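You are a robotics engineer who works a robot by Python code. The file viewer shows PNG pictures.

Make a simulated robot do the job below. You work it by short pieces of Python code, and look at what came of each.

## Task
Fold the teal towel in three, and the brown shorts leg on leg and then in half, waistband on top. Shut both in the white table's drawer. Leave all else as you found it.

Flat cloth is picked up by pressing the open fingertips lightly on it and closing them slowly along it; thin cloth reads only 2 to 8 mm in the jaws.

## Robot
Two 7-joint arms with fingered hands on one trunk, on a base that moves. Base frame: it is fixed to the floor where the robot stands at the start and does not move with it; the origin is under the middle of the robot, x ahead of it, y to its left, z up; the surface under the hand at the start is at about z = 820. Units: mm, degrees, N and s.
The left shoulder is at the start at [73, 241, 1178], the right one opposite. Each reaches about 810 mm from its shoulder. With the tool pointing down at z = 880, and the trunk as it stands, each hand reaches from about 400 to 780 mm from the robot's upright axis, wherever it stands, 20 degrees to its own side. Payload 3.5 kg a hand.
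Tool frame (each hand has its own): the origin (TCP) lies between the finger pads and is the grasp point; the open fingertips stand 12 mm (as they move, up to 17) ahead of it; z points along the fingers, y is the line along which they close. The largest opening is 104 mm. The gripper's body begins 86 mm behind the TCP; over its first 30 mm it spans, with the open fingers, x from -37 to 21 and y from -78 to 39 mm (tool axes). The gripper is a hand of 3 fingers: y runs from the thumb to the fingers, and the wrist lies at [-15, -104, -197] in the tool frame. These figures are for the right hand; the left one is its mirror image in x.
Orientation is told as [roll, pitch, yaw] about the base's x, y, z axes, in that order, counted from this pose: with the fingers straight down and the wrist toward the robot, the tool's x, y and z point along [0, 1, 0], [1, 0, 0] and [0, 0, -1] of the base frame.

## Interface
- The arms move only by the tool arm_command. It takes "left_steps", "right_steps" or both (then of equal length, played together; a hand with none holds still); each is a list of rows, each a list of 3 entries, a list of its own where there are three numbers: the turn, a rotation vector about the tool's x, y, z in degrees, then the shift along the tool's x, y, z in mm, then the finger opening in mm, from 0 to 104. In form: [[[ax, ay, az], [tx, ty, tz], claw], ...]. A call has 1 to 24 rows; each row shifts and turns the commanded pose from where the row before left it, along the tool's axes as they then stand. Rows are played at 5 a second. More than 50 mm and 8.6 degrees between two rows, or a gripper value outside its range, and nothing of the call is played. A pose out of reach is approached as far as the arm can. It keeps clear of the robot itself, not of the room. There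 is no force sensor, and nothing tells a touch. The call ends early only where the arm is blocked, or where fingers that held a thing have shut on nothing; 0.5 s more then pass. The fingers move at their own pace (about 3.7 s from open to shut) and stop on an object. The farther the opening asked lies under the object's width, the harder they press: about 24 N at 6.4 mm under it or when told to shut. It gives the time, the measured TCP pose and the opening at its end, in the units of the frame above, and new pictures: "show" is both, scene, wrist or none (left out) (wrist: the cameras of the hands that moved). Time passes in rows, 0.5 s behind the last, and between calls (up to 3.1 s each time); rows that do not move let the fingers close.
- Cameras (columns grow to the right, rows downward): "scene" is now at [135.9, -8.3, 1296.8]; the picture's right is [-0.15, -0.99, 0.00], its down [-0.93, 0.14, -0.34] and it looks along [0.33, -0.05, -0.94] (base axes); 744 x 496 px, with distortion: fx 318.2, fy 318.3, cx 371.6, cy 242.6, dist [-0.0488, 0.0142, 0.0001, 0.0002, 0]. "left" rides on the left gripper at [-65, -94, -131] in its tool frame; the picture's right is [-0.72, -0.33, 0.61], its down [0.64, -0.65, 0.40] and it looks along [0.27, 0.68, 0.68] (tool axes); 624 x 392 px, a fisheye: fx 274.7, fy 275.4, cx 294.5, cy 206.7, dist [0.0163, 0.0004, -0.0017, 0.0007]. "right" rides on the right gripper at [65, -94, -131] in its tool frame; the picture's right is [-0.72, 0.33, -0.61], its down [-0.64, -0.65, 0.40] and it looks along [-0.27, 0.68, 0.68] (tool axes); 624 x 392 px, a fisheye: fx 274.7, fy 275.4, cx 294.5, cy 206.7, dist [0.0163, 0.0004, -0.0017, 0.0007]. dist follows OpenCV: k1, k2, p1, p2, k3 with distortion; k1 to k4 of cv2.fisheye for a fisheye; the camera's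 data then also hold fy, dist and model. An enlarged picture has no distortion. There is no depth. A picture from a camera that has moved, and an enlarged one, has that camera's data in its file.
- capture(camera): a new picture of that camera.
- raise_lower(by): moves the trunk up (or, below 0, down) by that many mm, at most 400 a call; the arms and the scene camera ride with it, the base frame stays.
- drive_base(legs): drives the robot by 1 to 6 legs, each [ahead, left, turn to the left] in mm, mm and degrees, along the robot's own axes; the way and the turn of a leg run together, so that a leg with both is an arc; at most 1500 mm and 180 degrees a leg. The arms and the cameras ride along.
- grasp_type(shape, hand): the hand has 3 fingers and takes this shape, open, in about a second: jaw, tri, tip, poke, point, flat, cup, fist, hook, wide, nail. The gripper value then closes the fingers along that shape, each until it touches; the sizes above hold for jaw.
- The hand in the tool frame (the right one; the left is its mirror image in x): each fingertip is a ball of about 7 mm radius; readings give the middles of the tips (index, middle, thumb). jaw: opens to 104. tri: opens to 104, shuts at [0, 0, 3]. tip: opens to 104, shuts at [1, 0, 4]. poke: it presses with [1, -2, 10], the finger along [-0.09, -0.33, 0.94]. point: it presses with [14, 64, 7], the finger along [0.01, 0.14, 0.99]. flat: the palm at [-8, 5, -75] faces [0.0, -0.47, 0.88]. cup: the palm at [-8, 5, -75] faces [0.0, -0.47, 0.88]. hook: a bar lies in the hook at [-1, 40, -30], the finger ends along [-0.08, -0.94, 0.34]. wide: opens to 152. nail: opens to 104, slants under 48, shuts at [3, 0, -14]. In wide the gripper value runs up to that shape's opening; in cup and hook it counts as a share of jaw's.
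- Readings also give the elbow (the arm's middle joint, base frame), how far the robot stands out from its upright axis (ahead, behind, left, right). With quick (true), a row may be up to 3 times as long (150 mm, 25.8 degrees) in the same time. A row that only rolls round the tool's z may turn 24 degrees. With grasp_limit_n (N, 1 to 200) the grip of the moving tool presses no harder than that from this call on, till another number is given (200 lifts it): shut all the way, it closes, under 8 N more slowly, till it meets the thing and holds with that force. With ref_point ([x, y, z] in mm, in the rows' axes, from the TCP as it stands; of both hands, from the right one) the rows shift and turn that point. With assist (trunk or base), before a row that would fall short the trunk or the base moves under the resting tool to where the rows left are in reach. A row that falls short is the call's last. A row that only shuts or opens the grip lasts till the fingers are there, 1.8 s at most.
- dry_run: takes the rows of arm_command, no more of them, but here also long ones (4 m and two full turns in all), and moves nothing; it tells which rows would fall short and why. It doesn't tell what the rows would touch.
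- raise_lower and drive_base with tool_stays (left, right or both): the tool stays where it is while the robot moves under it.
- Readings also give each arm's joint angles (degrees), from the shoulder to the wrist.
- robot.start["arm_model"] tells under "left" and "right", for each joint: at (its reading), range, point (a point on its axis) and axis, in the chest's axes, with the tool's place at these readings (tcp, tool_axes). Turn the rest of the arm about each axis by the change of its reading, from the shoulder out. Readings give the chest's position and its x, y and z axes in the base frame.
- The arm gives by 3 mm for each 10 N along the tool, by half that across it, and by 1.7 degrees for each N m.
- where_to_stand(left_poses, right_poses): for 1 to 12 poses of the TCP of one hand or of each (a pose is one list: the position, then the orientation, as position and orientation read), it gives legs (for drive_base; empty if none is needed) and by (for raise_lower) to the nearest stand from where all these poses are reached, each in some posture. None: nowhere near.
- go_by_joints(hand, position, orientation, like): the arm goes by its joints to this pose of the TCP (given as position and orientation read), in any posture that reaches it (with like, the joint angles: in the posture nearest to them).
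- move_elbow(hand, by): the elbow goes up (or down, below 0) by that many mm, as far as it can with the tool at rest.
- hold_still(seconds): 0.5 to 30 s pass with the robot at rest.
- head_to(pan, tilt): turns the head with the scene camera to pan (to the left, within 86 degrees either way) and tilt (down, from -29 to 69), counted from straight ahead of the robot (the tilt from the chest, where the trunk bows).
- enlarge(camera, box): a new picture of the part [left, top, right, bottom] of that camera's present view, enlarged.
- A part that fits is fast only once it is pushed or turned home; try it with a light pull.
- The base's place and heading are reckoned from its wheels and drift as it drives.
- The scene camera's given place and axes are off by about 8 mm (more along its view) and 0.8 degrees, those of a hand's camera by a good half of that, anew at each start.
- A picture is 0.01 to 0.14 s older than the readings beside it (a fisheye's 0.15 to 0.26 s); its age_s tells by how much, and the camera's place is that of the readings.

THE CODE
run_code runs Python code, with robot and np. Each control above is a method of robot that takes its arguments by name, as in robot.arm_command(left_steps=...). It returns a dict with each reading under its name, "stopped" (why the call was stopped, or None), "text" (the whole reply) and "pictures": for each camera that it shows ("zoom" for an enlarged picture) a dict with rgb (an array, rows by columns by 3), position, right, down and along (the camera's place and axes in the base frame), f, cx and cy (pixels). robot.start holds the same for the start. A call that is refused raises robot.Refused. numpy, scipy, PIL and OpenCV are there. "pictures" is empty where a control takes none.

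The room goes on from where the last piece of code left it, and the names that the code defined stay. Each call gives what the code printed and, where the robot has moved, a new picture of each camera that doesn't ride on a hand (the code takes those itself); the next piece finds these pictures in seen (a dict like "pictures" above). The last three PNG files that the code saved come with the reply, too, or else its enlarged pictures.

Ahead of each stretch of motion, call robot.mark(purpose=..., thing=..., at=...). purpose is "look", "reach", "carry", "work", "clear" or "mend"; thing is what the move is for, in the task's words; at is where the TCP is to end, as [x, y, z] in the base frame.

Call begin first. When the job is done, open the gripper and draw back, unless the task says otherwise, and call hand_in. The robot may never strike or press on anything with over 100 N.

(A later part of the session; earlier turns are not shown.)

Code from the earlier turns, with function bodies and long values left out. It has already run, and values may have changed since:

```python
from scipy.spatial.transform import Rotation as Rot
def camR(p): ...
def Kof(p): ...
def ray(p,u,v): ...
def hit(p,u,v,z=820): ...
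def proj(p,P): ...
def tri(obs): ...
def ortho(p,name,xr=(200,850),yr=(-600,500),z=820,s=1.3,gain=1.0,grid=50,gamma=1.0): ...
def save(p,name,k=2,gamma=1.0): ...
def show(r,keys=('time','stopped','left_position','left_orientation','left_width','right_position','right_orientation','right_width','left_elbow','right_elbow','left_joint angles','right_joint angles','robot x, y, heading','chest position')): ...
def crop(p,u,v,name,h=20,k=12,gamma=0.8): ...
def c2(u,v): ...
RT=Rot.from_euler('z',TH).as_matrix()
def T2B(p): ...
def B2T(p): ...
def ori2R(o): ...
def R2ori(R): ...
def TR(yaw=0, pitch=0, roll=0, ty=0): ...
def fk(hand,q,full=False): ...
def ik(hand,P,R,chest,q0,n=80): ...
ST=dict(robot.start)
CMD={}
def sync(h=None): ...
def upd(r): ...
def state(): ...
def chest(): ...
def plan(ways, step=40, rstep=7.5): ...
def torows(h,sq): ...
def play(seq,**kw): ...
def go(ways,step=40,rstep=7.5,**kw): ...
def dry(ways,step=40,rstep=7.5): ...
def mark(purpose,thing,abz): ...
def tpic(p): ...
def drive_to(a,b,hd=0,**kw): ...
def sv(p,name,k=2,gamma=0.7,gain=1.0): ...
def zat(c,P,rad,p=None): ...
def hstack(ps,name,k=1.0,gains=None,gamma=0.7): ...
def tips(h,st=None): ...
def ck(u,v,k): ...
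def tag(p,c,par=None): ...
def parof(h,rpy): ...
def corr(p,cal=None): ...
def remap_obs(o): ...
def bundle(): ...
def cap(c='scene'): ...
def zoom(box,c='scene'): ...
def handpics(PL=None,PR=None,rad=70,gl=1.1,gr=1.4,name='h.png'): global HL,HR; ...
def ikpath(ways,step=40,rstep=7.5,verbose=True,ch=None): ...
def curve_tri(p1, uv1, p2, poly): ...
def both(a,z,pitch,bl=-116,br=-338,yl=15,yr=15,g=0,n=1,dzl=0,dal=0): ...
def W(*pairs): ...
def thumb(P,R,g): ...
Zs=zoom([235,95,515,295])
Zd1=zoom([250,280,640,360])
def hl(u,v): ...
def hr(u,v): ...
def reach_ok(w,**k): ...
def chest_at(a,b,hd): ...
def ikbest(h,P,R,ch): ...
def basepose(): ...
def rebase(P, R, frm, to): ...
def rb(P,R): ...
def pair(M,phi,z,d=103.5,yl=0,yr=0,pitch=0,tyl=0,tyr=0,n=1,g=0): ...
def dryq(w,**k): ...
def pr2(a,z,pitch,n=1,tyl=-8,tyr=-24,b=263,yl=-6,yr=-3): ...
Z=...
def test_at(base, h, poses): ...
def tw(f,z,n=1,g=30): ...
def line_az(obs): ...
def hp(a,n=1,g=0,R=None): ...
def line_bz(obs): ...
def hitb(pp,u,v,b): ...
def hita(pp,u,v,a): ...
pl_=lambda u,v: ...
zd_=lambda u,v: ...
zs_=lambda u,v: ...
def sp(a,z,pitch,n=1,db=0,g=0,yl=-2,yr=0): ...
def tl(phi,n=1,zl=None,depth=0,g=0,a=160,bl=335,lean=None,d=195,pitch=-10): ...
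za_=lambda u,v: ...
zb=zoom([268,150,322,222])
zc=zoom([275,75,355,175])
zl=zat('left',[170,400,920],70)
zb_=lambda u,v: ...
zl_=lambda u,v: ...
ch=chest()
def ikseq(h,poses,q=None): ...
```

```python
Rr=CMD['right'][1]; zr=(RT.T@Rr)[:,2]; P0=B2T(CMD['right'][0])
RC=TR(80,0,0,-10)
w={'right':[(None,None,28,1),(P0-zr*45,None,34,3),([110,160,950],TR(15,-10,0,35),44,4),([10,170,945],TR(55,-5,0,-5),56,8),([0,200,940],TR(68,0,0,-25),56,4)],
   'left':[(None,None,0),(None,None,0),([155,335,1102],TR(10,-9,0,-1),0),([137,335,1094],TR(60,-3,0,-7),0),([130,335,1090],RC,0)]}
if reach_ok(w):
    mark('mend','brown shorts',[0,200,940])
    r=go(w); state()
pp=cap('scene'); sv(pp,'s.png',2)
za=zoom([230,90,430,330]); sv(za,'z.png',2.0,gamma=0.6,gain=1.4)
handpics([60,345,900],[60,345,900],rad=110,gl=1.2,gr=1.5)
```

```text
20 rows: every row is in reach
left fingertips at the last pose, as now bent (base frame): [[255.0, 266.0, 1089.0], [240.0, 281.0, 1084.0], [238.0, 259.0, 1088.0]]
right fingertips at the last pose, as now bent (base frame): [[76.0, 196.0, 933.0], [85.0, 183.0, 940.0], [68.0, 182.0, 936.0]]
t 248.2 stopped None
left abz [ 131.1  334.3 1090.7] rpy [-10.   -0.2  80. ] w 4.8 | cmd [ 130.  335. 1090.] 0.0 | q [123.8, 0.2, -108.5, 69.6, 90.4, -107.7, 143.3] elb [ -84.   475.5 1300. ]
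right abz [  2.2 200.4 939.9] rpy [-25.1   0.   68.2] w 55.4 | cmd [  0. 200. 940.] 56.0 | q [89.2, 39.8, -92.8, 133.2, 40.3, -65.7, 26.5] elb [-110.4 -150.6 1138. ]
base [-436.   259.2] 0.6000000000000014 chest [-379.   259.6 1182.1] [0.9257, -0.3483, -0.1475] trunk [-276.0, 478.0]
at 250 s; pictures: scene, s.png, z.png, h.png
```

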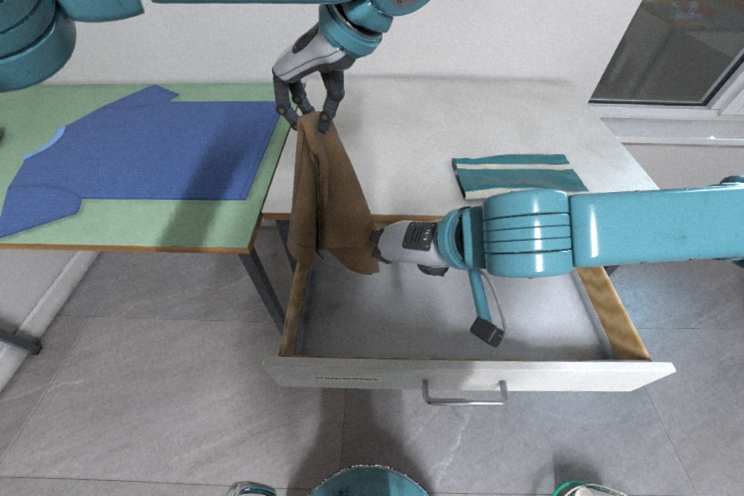

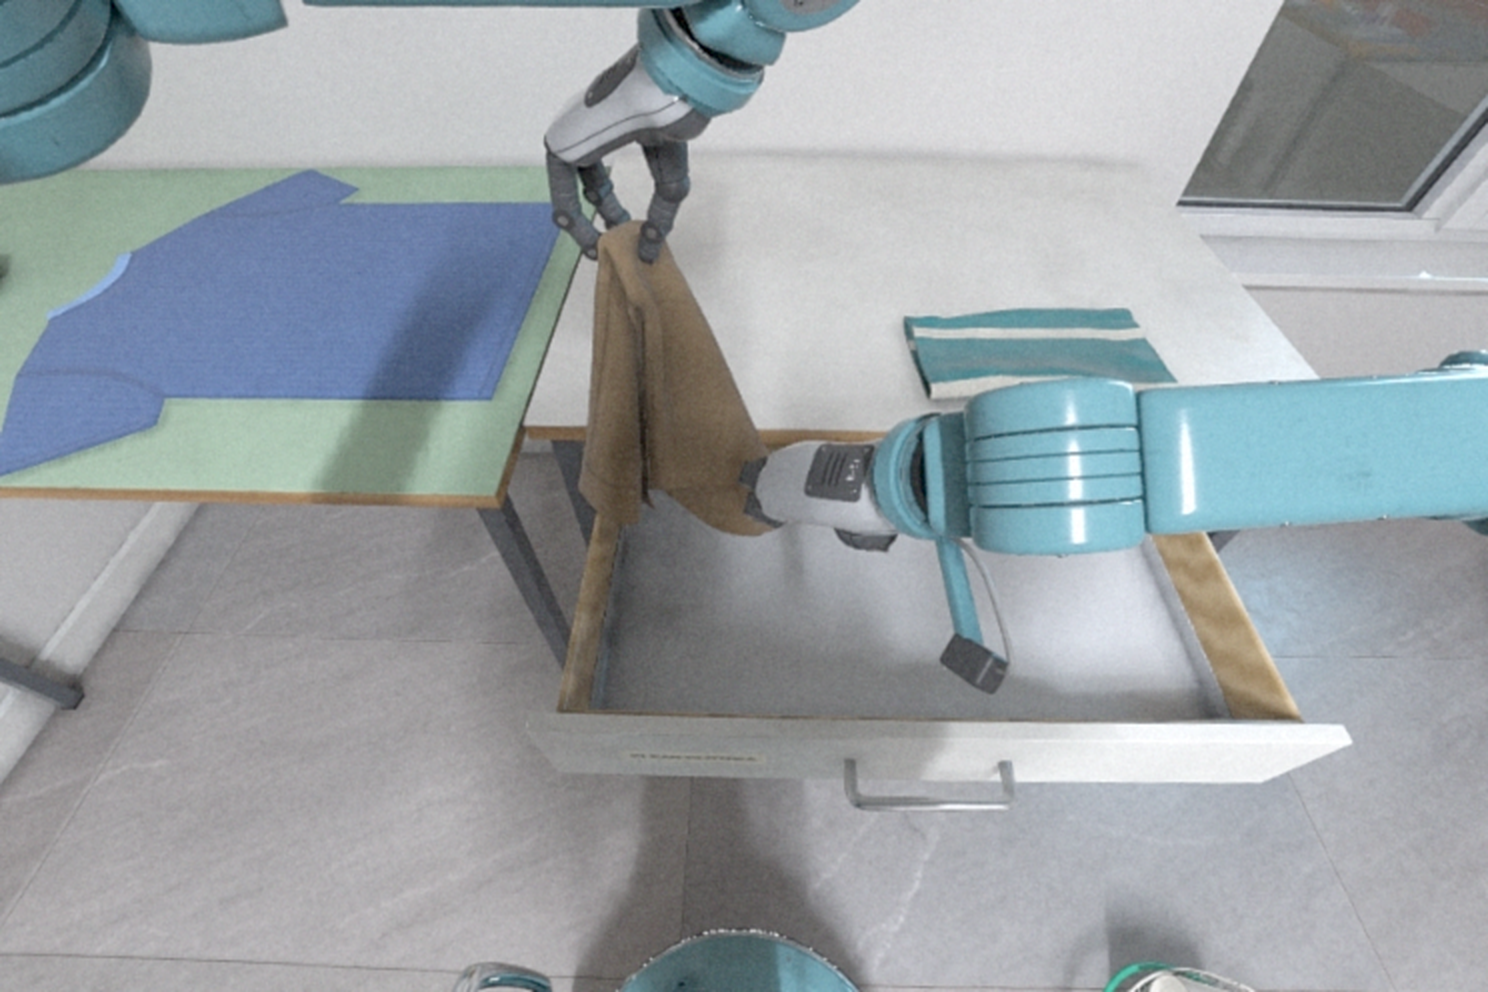

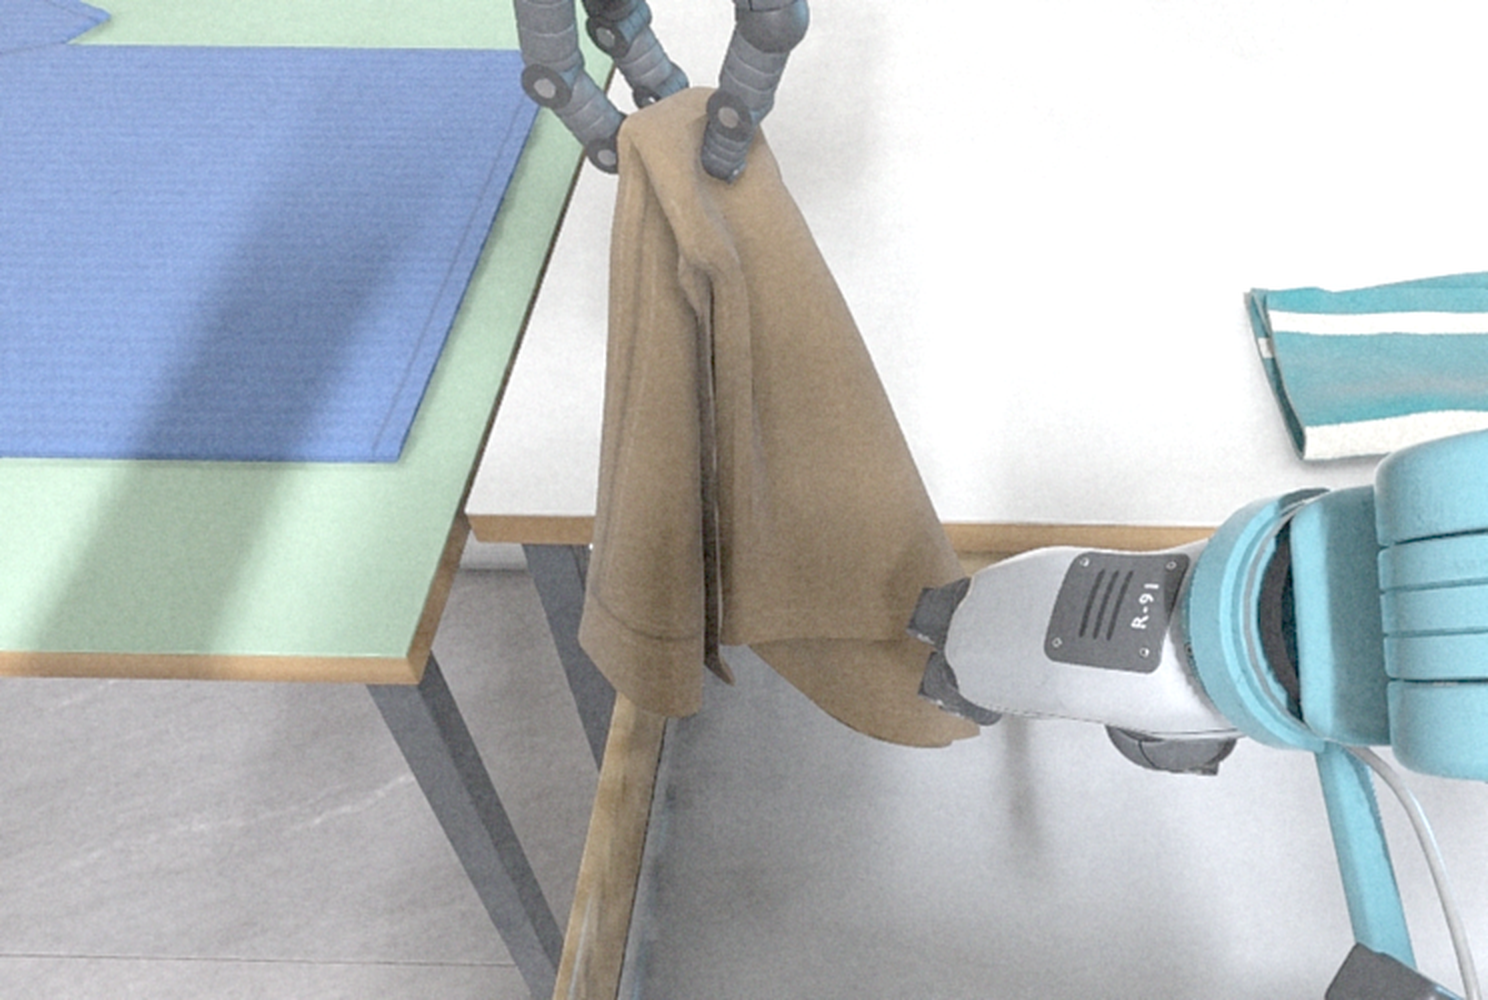

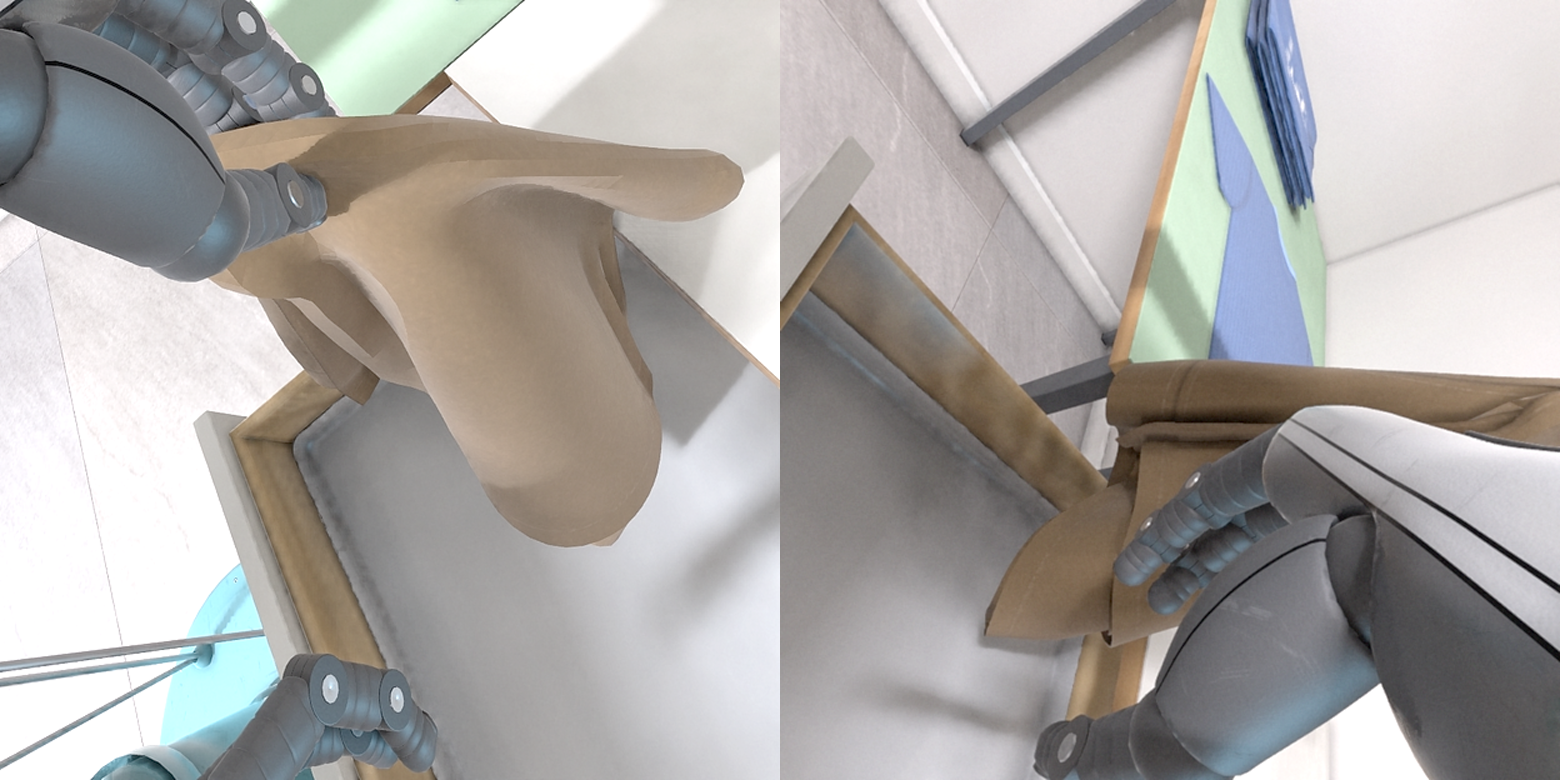

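```python
zb=zoom([272,195,342,275]); sv(zb,'z.png',2.0,gamma=0.55,gain=1.7)
zr_=zat('right',[45,350,895],55); sv(zr_,'r.png',1.8,gamma=0.55,gain=2.0)
print(zr_['position'])
```

```text
[-133.8  153.4 1032.1]
at 253 s; pictures: z.png, r.png
```

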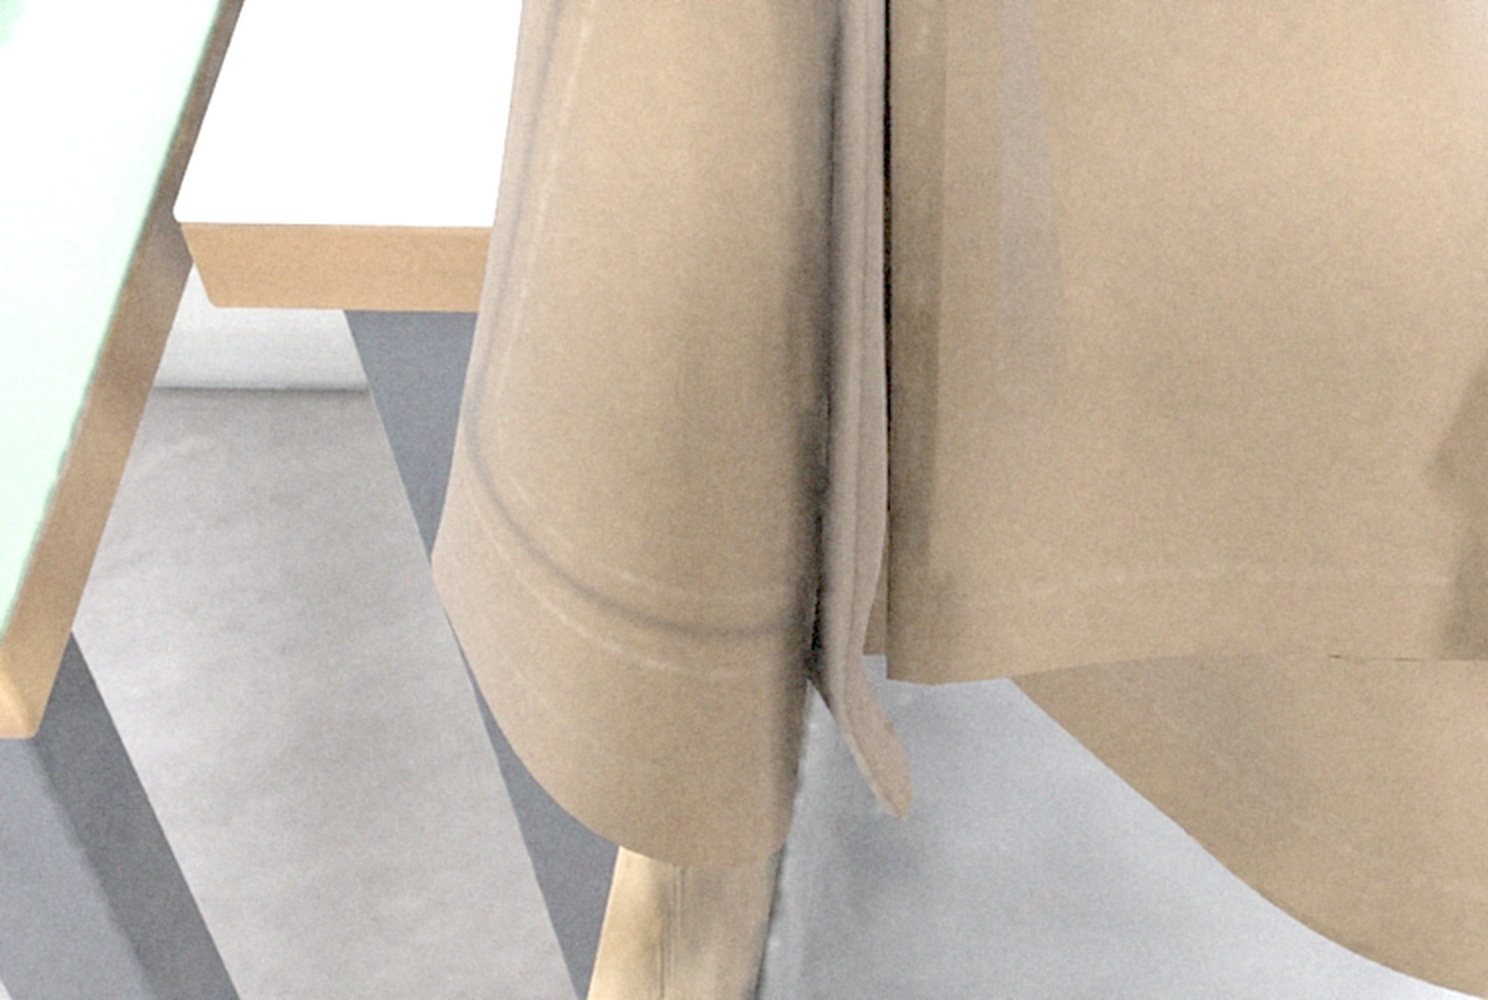

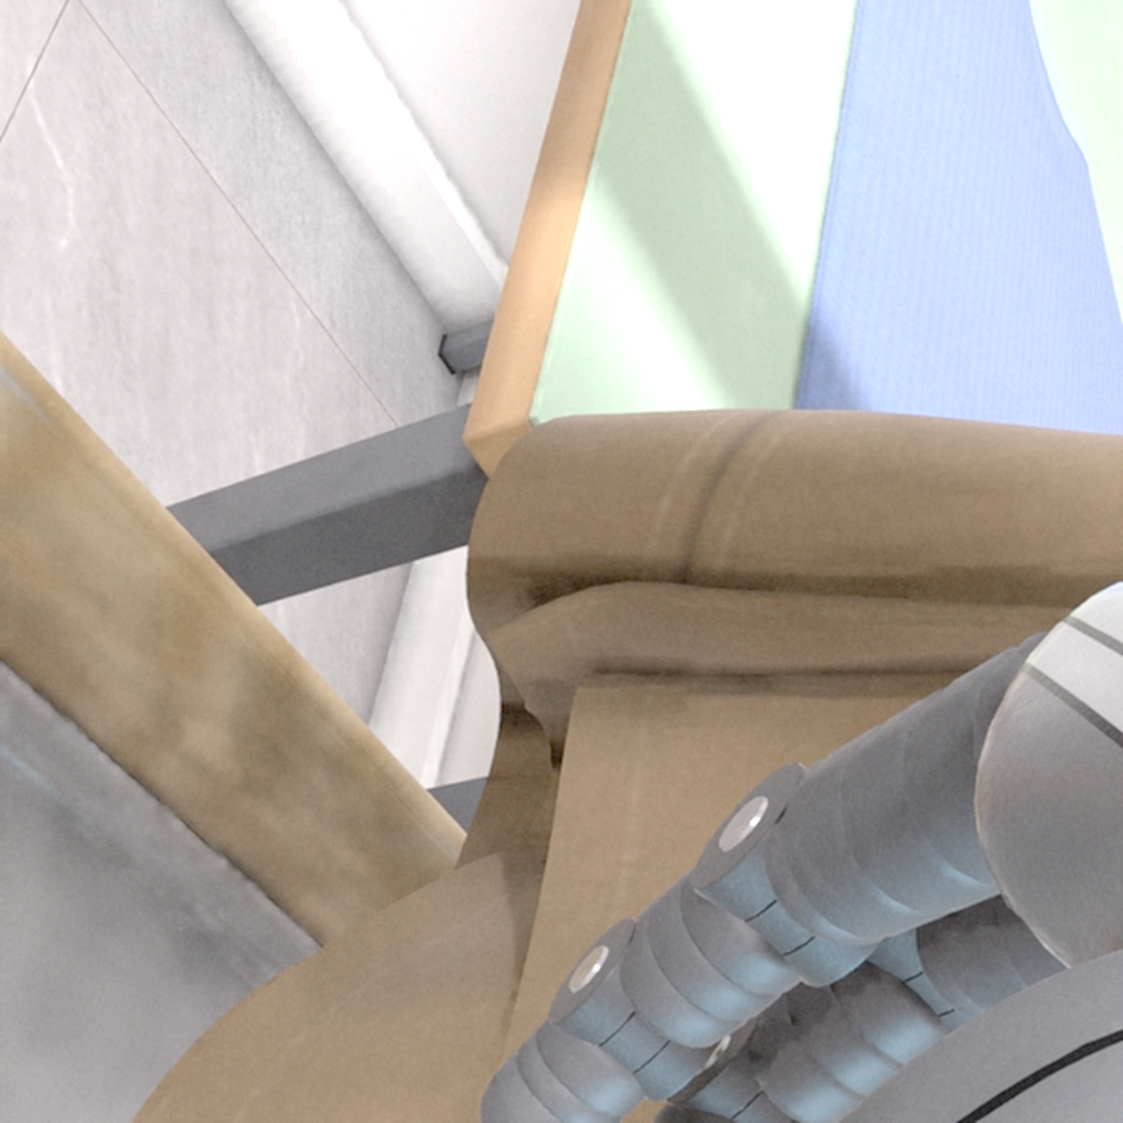

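```python
zb_=lambda u,v:(zb,*ck(u,v,2)); zr2=lambda u,v:(zr_,*ck(u,v,1.8))
def dens(pts,n=30):
    pts=np.array(pts,float); return np.vstack([np.linspace(pts[i],pts[i+1],n,endpoint=False) for i in range(len(pts)-1)]+[pts[-1:]])
def match(o1,f2,curve):
    best=min(((tri([o1,f2(*c)])) for c in dens(curve)),key=lambda t:t[1].sum()); return np.round(best[0],1),round(best[1][0],1)
seam2=[(765,412),(730,450),(705,500),(692,545),(686,580)]
for uv in [(600,600),(650,622),(700,632),(750,634),(790,630)]: print('seam',uv,match(zb_(*uv),zr2,seam2))
bot2=[(575,415),(535,425),(495,470),(472,520),(467,570),(478,625),(497,670)]
for uv in [(570,812),(620,845),(700,865),(750,866),(778,850)]: print('bottom',uv,match(zb_(*uv),zr2,bot2))
print('I_i',tri([zb_(905,818),zr2(497,640)]),'I_o',tri([zb_(888,680),zr2(580,688)]))
def hitsphere(o,C,rad):
    pp,u,v=o; d=ray(pp,u,v); O=np.array(pp['position'])-C; b=O@d; q=b*b-(O@O-rad*rad); return np.array(pp['position'])+d*(-b+np.sqrt(q)),np.array(pp['position'])+d*(-b-np.sqrt(q))
```

```text
seam (600, 600) (array([ 62.3, 389.4, 909.9]), np.float64(0.0))
seam (650, 622) (array([ 54.4, 380.5, 915.1]), np.float64(0.0))
seam (700, 632) (array([ 54.3, 374.1, 913.1]), np.float64(0.0))
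seam (750, 634) (array([ 55.1, 367.7, 911.8]), np.float64(0.0))
seam (790, 630) (array([ 57.1, 362.9, 910.2]), np.float64(0.0))
bottom (570, 812) (array([ 46.2, 395.8, 883.2]), np.float64(0.0))
bottom (620, 845) (array([ 40.5, 387.9, 883.6]), np.float64(0.0))
bottom (700, 865) (array([ 29.5, 373.6, 894.4]), np.float64(0.0))
bottom (750, 866) (array([ 23.1, 364.7, 903.3]), np.float64(0.0))
bottom (778, 850) (array([ 52.4, 370.4, 866.2]), np.float64(0.0))
I_i (array([ 50.8, 350.5, 877.3]), array([0.7, 0.7])) I_o (array([ 71.2, 354.7, 882.3]), array([0.4, 0.4]))
at 253 s; pictures: none, as the robot has not moved
```

```python
for k in ['Zs','Z','Zd1','S5']:
    v=globals()[k]; print(k,v['rgb'].shape)
hstack([Zs,Zd1],'h.png',k=1.1,gains=[1.6,1.6]); sv(Z,'z.png',1.5,gamma=0.6,gain=1.4)
```

```text
Zs (500, 744, 3)
Z (500, 744, 3)
Zd1 (500, 744, 3)
S5 (496, 744, 3)
at 253 s; pictures: h.png, z.png
```

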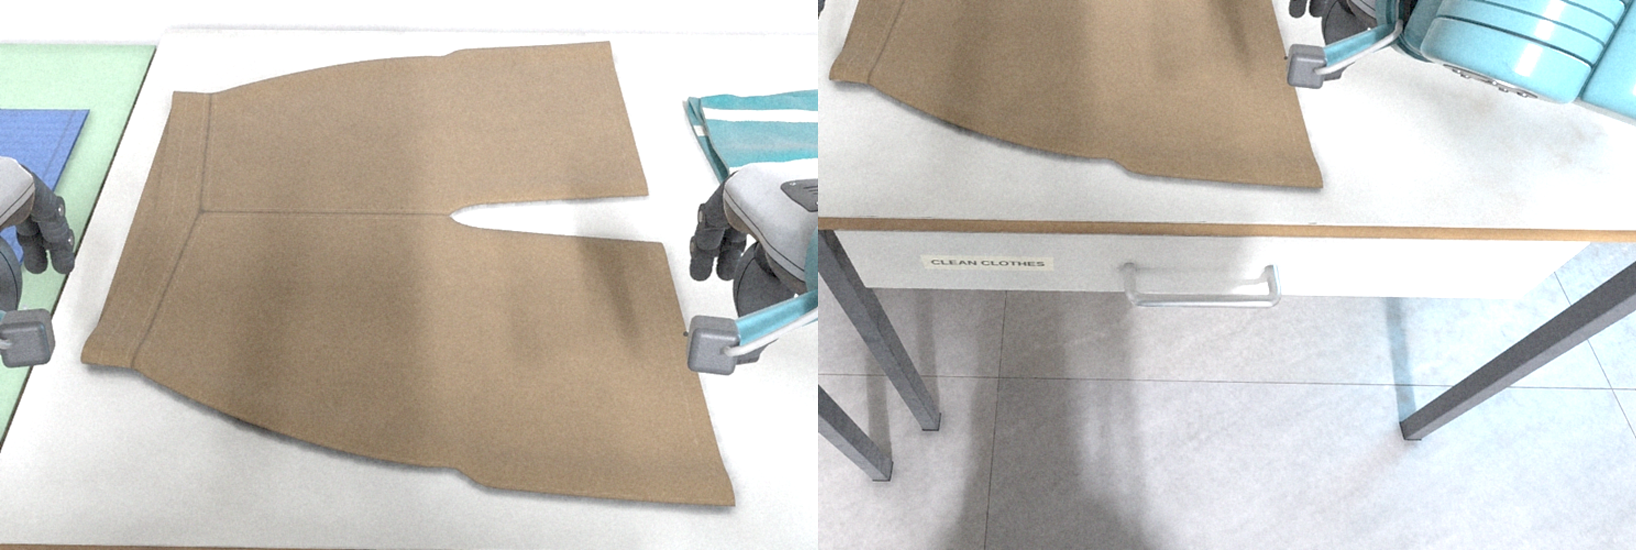

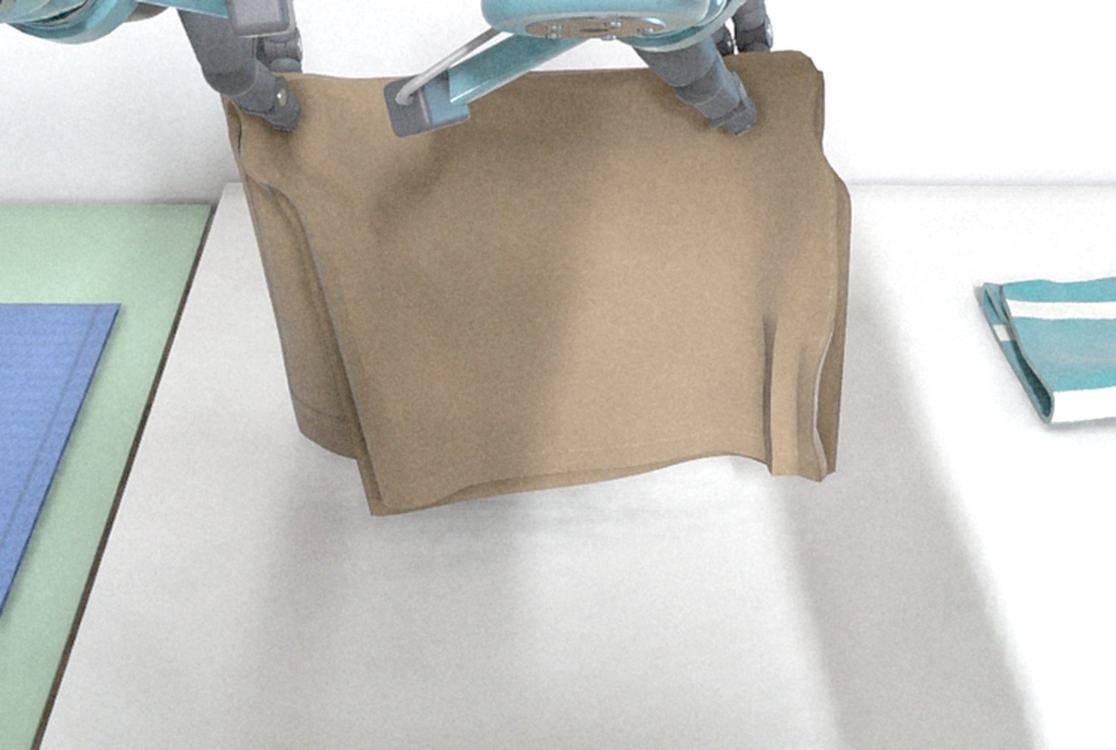

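```python
S=np.array([95,410,900.])
for yaw,pitch,ty in [(30,0,-35),(35,0,-30),(35,-10,-30),(40,0,-35)]:
    R=TR(yaw,pitch,0,ty); zt_=(RT.T@R)[:,2]
    poses=[([-20,320,950],TR(58,0,0,-28)),([0,425,950],TR(45,0,0,-30)),(S-55*zt_,R),(S+30*zt_,R)]
    w={'right':[(P,R_,60) for P,R_ in poses]}
    print(yaw,pitch,ty,ikseq('right',poses),dryq(w))
```

```text
30 0 -35 (array([ 76., -21., -90.,  59.,  19., -86.,  43.]), np.float64(49.2)) right hand would fall short: row 9, 10 (row 9: joint 2 at its end (1 is at the shoulder); short by 7.0 mm and 1.0 degrees; another
35 0 -30 (array([ 80., -17., -94.,  64.,  27., -79.,  45.]), np.float64(7.0)) every row is in reach
35 -10 -30 (array([  81.,  -14., -100.,   71.,   20.,  -78.,   57.]), np.float64(0.1)) every row is in reach
40 0 -35 (array([ 79., -17., -94.,  65.,  23., -79.,  40.]), np.float64(8.3)) every row is in reach
at 253 s; pictures: scene
```

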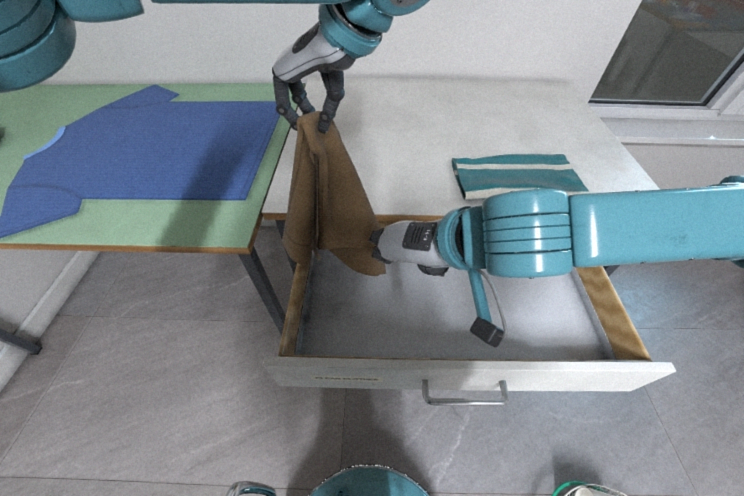

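```python
state()
zb=zoom([262,190,342,280]); sv(zb,'z.png',2.0,gamma=0.55,gain=1.7)
zr_=zat('right',[45,360,895],60); sv(zr_,'r.png',1.8,gamma=0.55,gain=2.0)
zl=zat('left',[110,370,950],120); sv(zl,'l.png',1.6,gamma=0.7,gain=1.2)
```

```text
t 248.2 stopped None
left abz [ 131.1  334.3 1090.7] rpy [-10.   -0.2  80. ] w 4.8 | cmd [ 130.  335. 1090.] 0.0 | q [123.8, 0.2, -108.5, 69.6, 90.4, -107.7, 143.3] elb [ -84.   475.5 1300. ]
right abz [  2.2 200.4 939.9] rpy [-25.1   0.   68.2] w 55.4 | cmd [  0. 200. 940.] 56.0 | q [89.2, 39.8, -92.8, 133.2, 40.3, -65.7, 26.5] elb [-110.4 -150.6 1138. ]
base [-436.   259.2] 0.6000000000000014 chest [-379.   259.6 1182.1] [0.9257, -0.3483, -0.1475] trunk [-276.0, 478.0]
at 253 s; pictures: z.png, r.png, l.png
```

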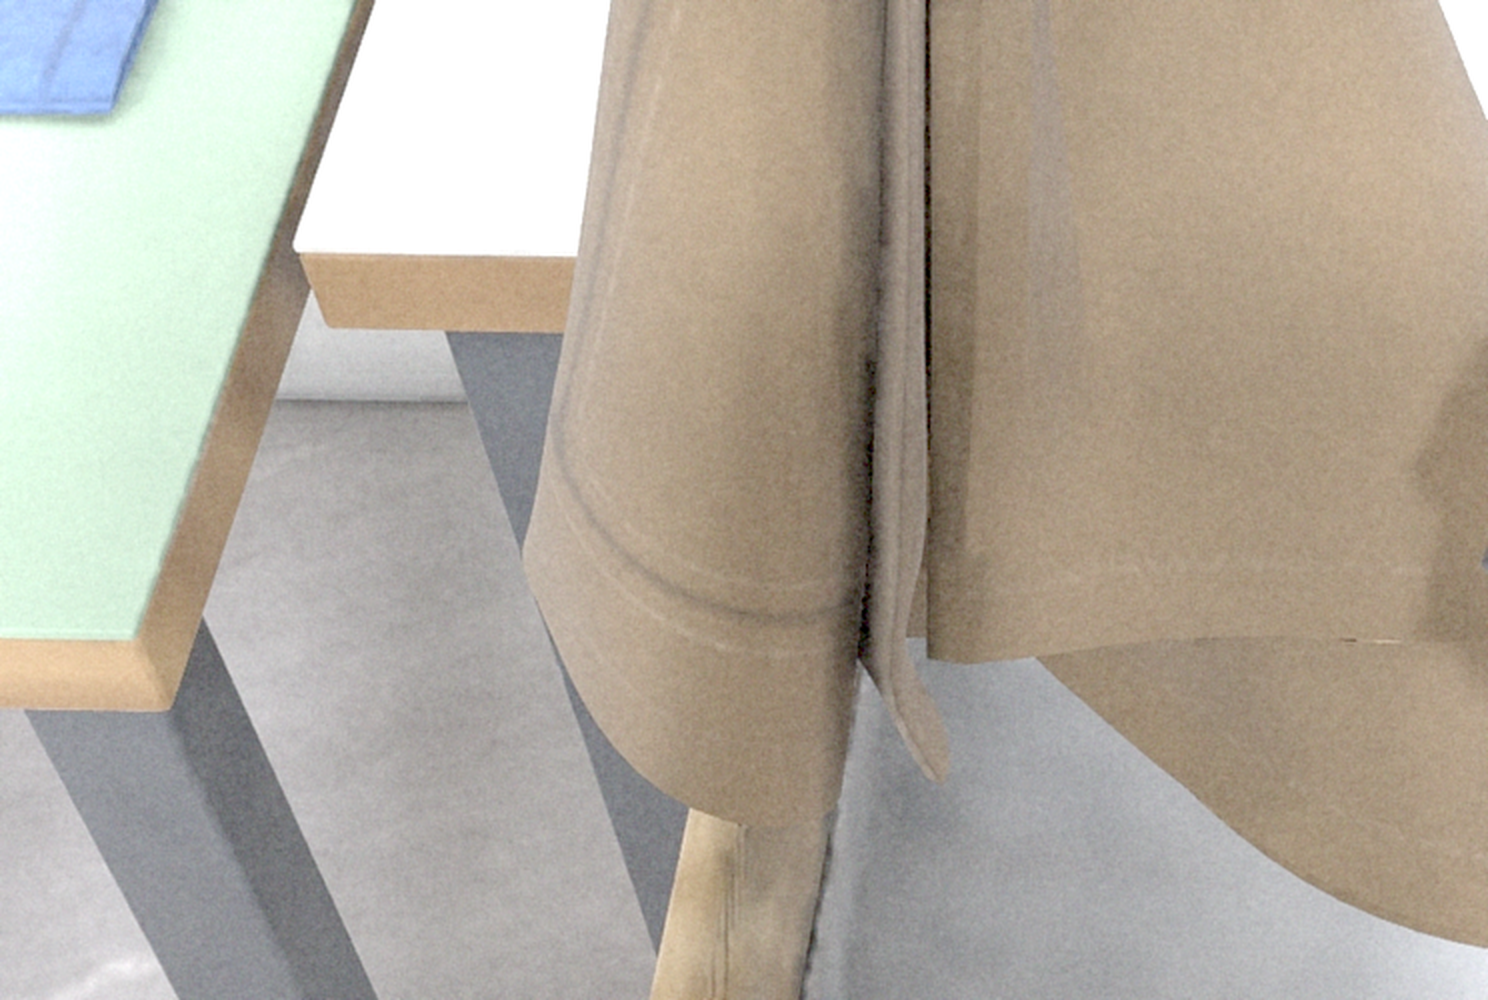

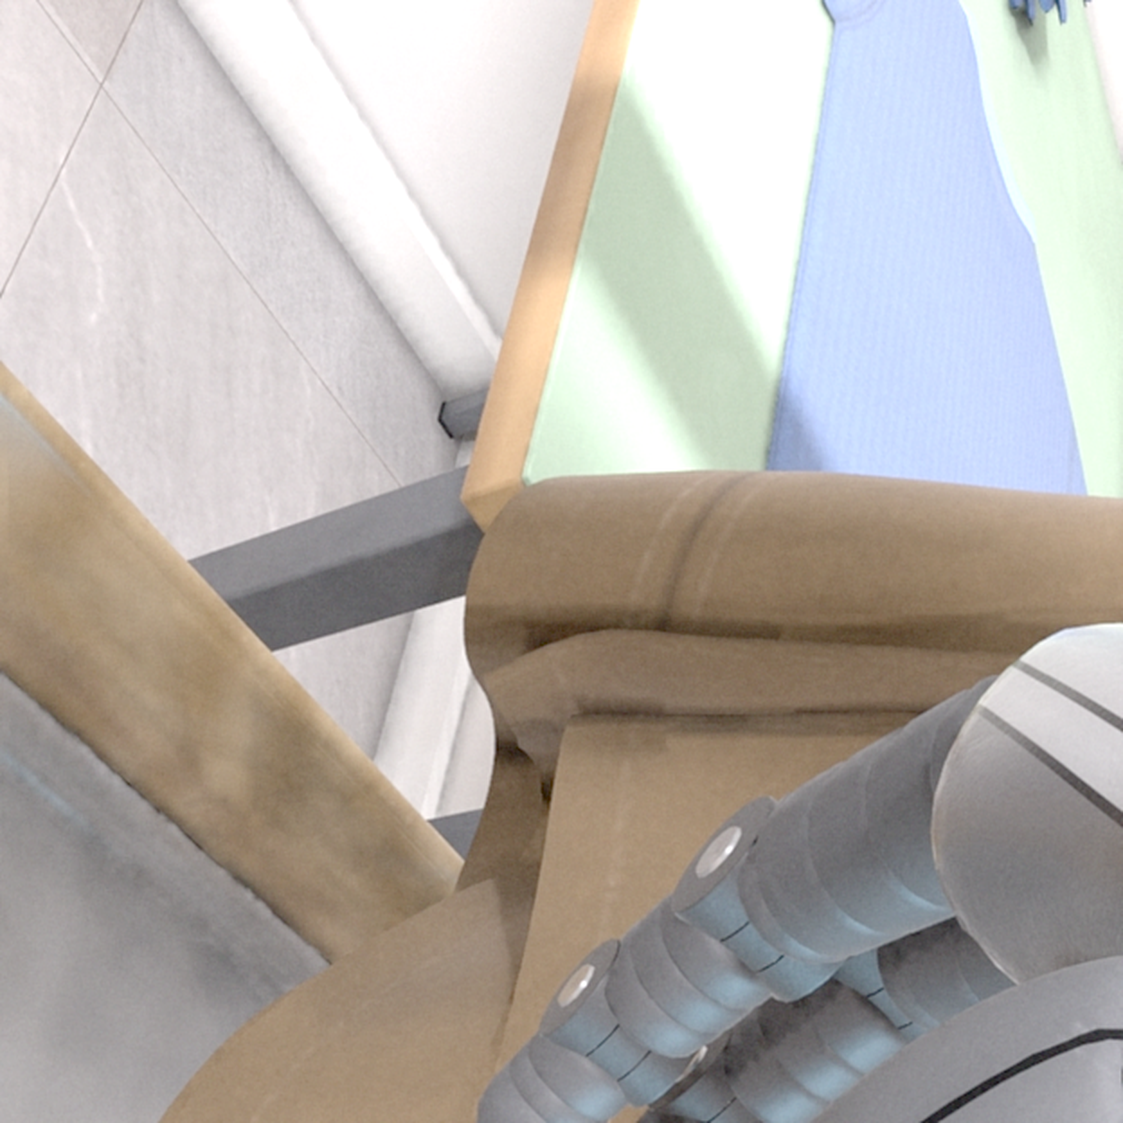

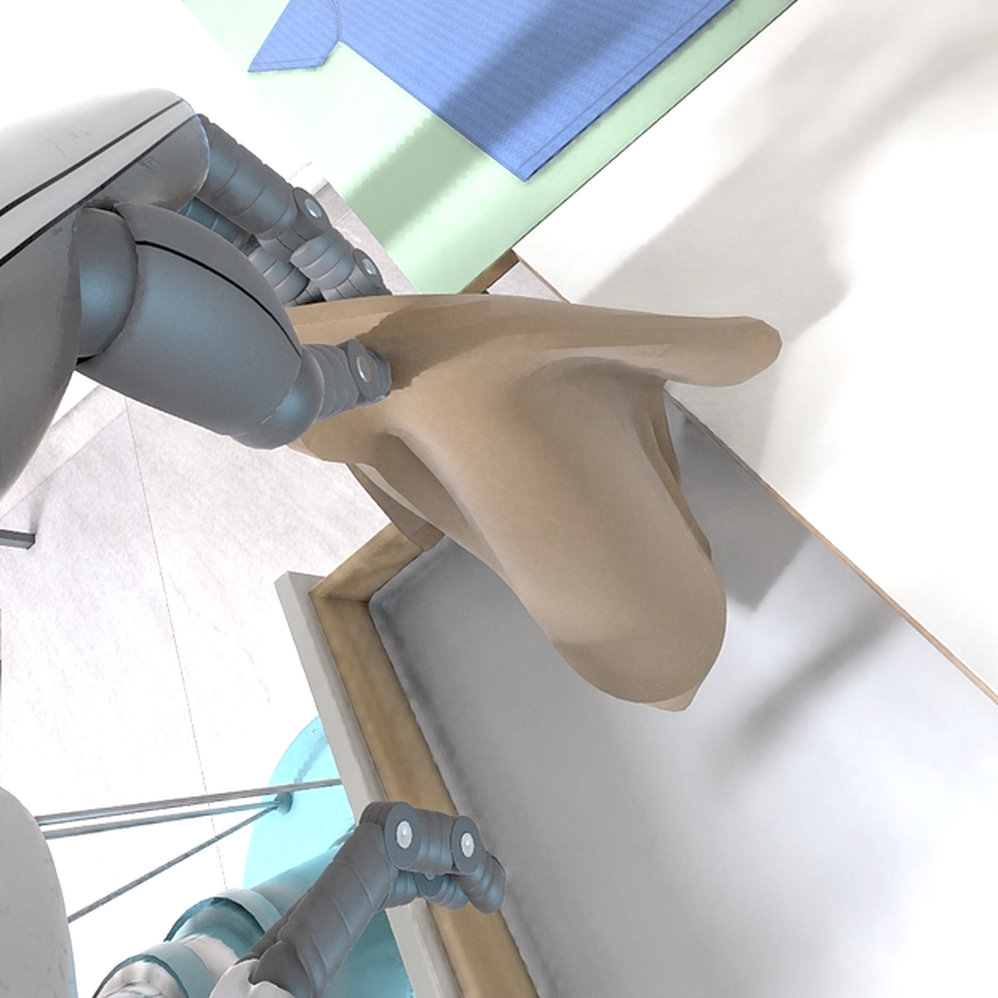

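```python
RA=TR(36,-8,0,-30); zA=(RT.T@RA)[:,2]; print(zA)
w={'right':[([-25,320,955],TR(58,-3,0,-28),60,4),([-5,430,958],TR(45,-6,0,-30),60,4),(S-68*zA+[0,8,0],RA,60,3)]}
if reach_ok(w):
    mark('mend','brown shorts',S)
    r=go(w); state()
zr_=zat('right',[100,400,900],85); sv(zr_,'r.png',1.8,gamma=0.55,gain=1.8)
zb=zoom([242,180,352,300]); sv(zb,'z.png',2.0,gamma=0.55,gain=1.5)
```

```text
[ 0.4 -0.3 -0.9]
11 rows: every row is in reach
right fingertips at the last pose, as now bent (base frame): [[256.0, 399.0, 956.0], [259.0, 385.0, 965.0], [189.0, 376.0, 950.0]]
t 256.0 stopped None
left abz [ 131.2  334.  1090.6] rpy [-10.   -0.2  79.8] w 3.4 | cmd [ 130.  335. 1090.] 0.0 | q [124.0, 0.2, -108.4, 69.6, 90.3, -107.7, 143.1] elb [ -84.   475.5 1300. ]
right abz [ 70.1 440.7 958.1] rpy [-30.1  -7.8  36. ] w 58.5 | cmd [ 68.4 440.7 958.3] 60.0 | q [88.0, -20.9, -91.2, 72.7, 27.0, -88.3, 50.9] elb [ -91.8  155.4 1128. ]
base [-436.   259.2] 0.6000000000000014 chest [-378.8  259.5 1181.3] [0.9256, -0.3483, -0.1482] trunk [-276.0, 478.0]
at 256 s; pictures: scene, r.png, z.png
```

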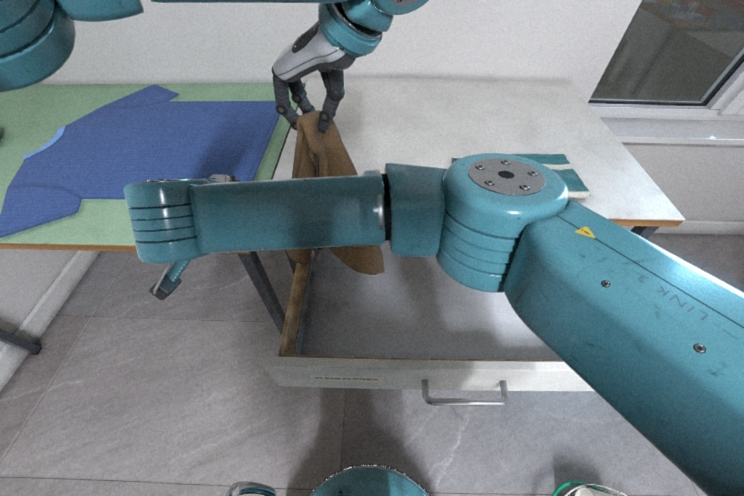

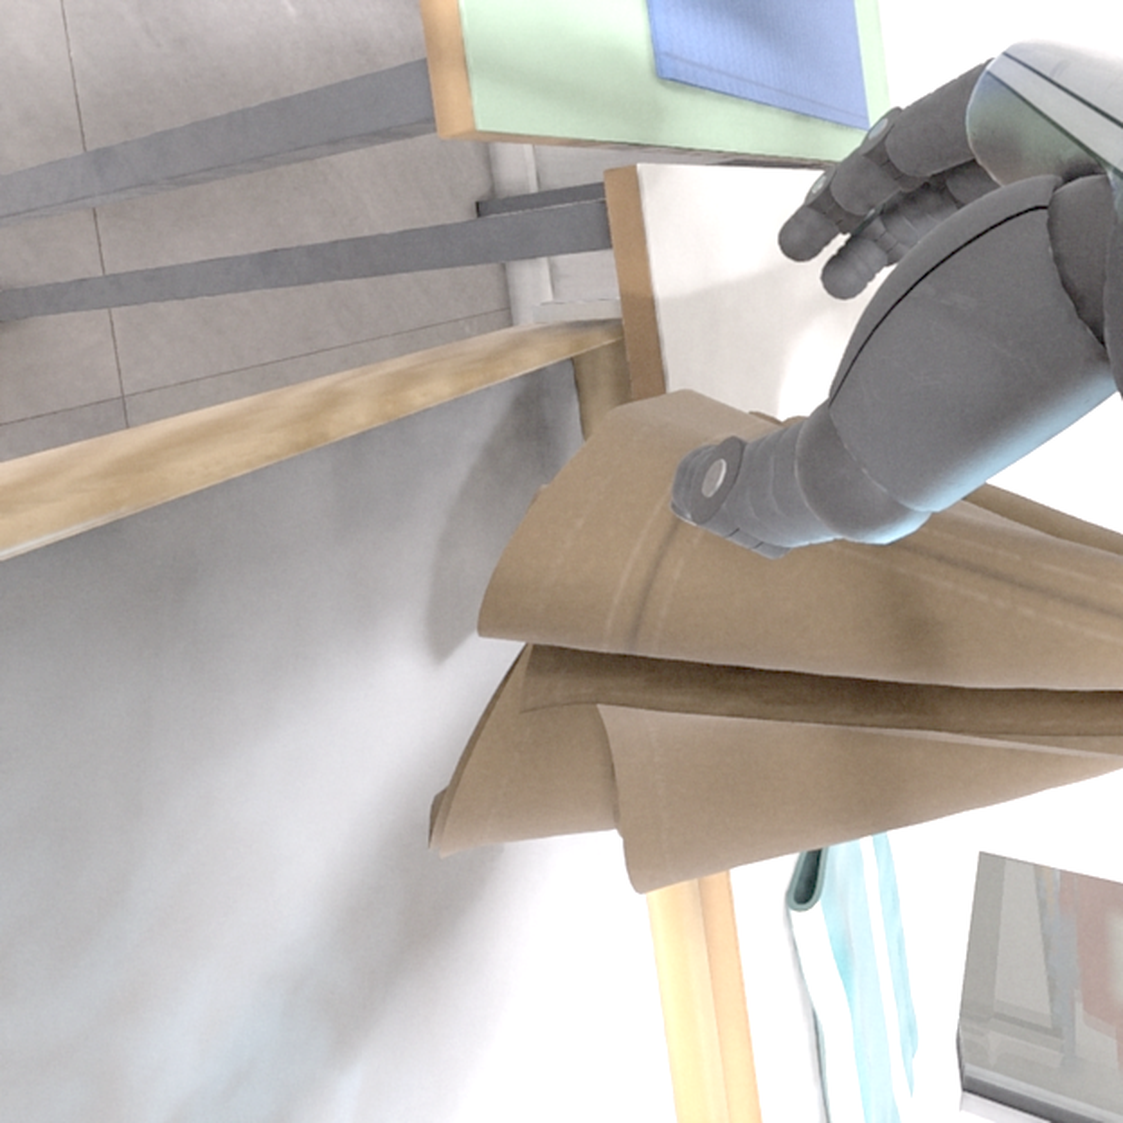

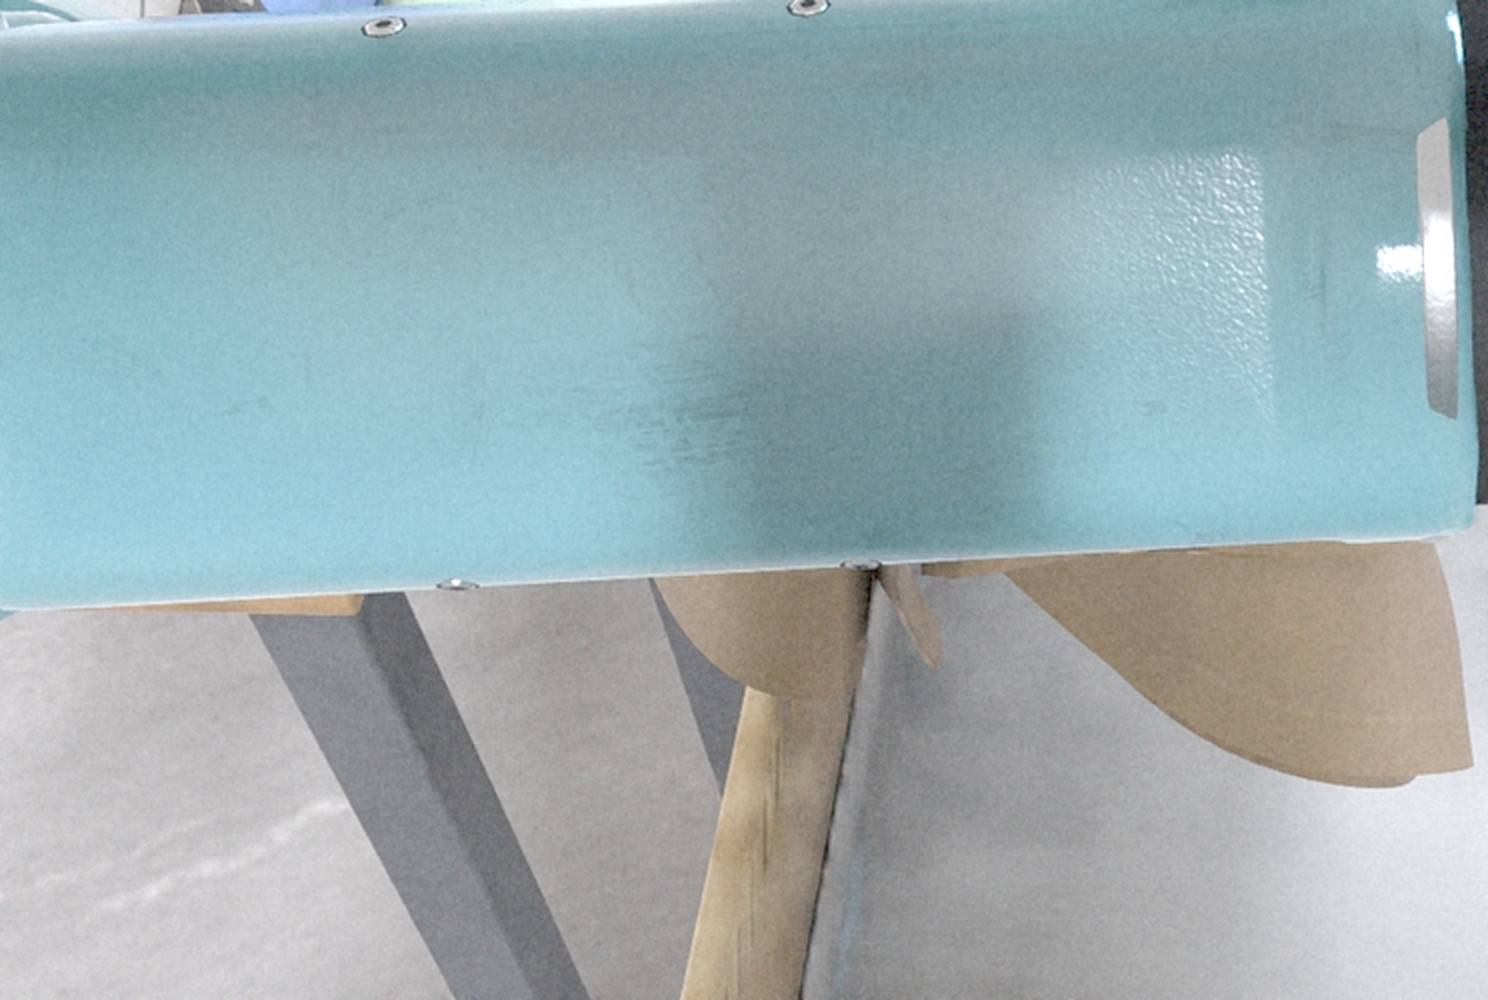

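```python
zold=zoom([272,195,342,275]); zo_=lambda u,v:(zold,*ck(u,v,2)); zr2=lambda u,v:(zr_,*ck(u,v,1.8))
print(zr_['position'])
seamc=[(720,488),(800,514),(900,547),(1000,578),(1100,612)]
for uv in [(548,20),(520,150),(495,300),(472,440)]: print('centre seam',uv,match(zo_(*uv),zr2,seamc))
wb=[(735,440),(705,478),(680,520),(655,575),(640,625),(635,652)]
for uv in [(472,450),(520,540),(600,600),(700,632)]: print('wb seam',uv,match(zo_(*uv),zr2,wb))
be=[(688,390),(610,410),(580,447),(545,490),(500,570),(480,630)]
for uv in [(432,560),(470,680),(520,760),(620,845),(700,865)]: print('bottom',uv,match(zo_(*uv),zr2,be))
print(tips('right'), ST['left_fingertips'])
zr3=zat('right',[120,400,920],45); sv(zr3,'r.png',1.8,gamma=0.55,gain=1.8)
```

```text
[ -82.6  473.2 1027.2]
centre seam (548, 20) (array([  76.3,  380.8, 1001.8]), np.float64(0.0))
centre seam (520, 150) (array([ 73.5, 387.5, 982.9]), np.float64(0.0))
centre seam (495, 300) (array([ 71.9, 395.3, 958. ]), np.float64(0.1))
centre seam (472, 440) (array([ 69.3, 402.8, 934.8]), np.float64(0.6))
wb seam (472, 450) (array([ 71.8, 404.3, 929.3]), np.float64(0.1))
wb seam (520, 540) (array([ 58. , 395.9, 926.9]), np.float64(0.0))
wb seam (600, 600) (array([ 51.4, 385. , 922.8]), np.float64(0.0))
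wb seam (700, 632) (array([ 50.3, 372.6, 917.7]), np.float64(0.0))
bottom (432, 560) (array([ 84. , 419.9, 891.7]), np.float64(0.0))
bottom (470, 680) (array([ 63.2, 411. , 890.6]), np.float64(0.0))
bottom (520, 760) (array([ 50.9, 402.3, 888.4]), np.float64(0.1))
bottom (620, 845) (array([ 40.2, 387.7, 883.6]), np.float64(0.0))
bottom (700, 865) (array([ 41.9, 378.1, 876.6]), np.float64(0.0))
[[ 99.1 465.5 956.9]
 [106.1 453.2 965.4]
 [ 42.1 418.1 950. ]] [[-5.2, 6.1, 2.7], [11.2, 12.3, 5.4], [7.0, -6.6, 1.1]]
at 256 s; pictures: r.png
```

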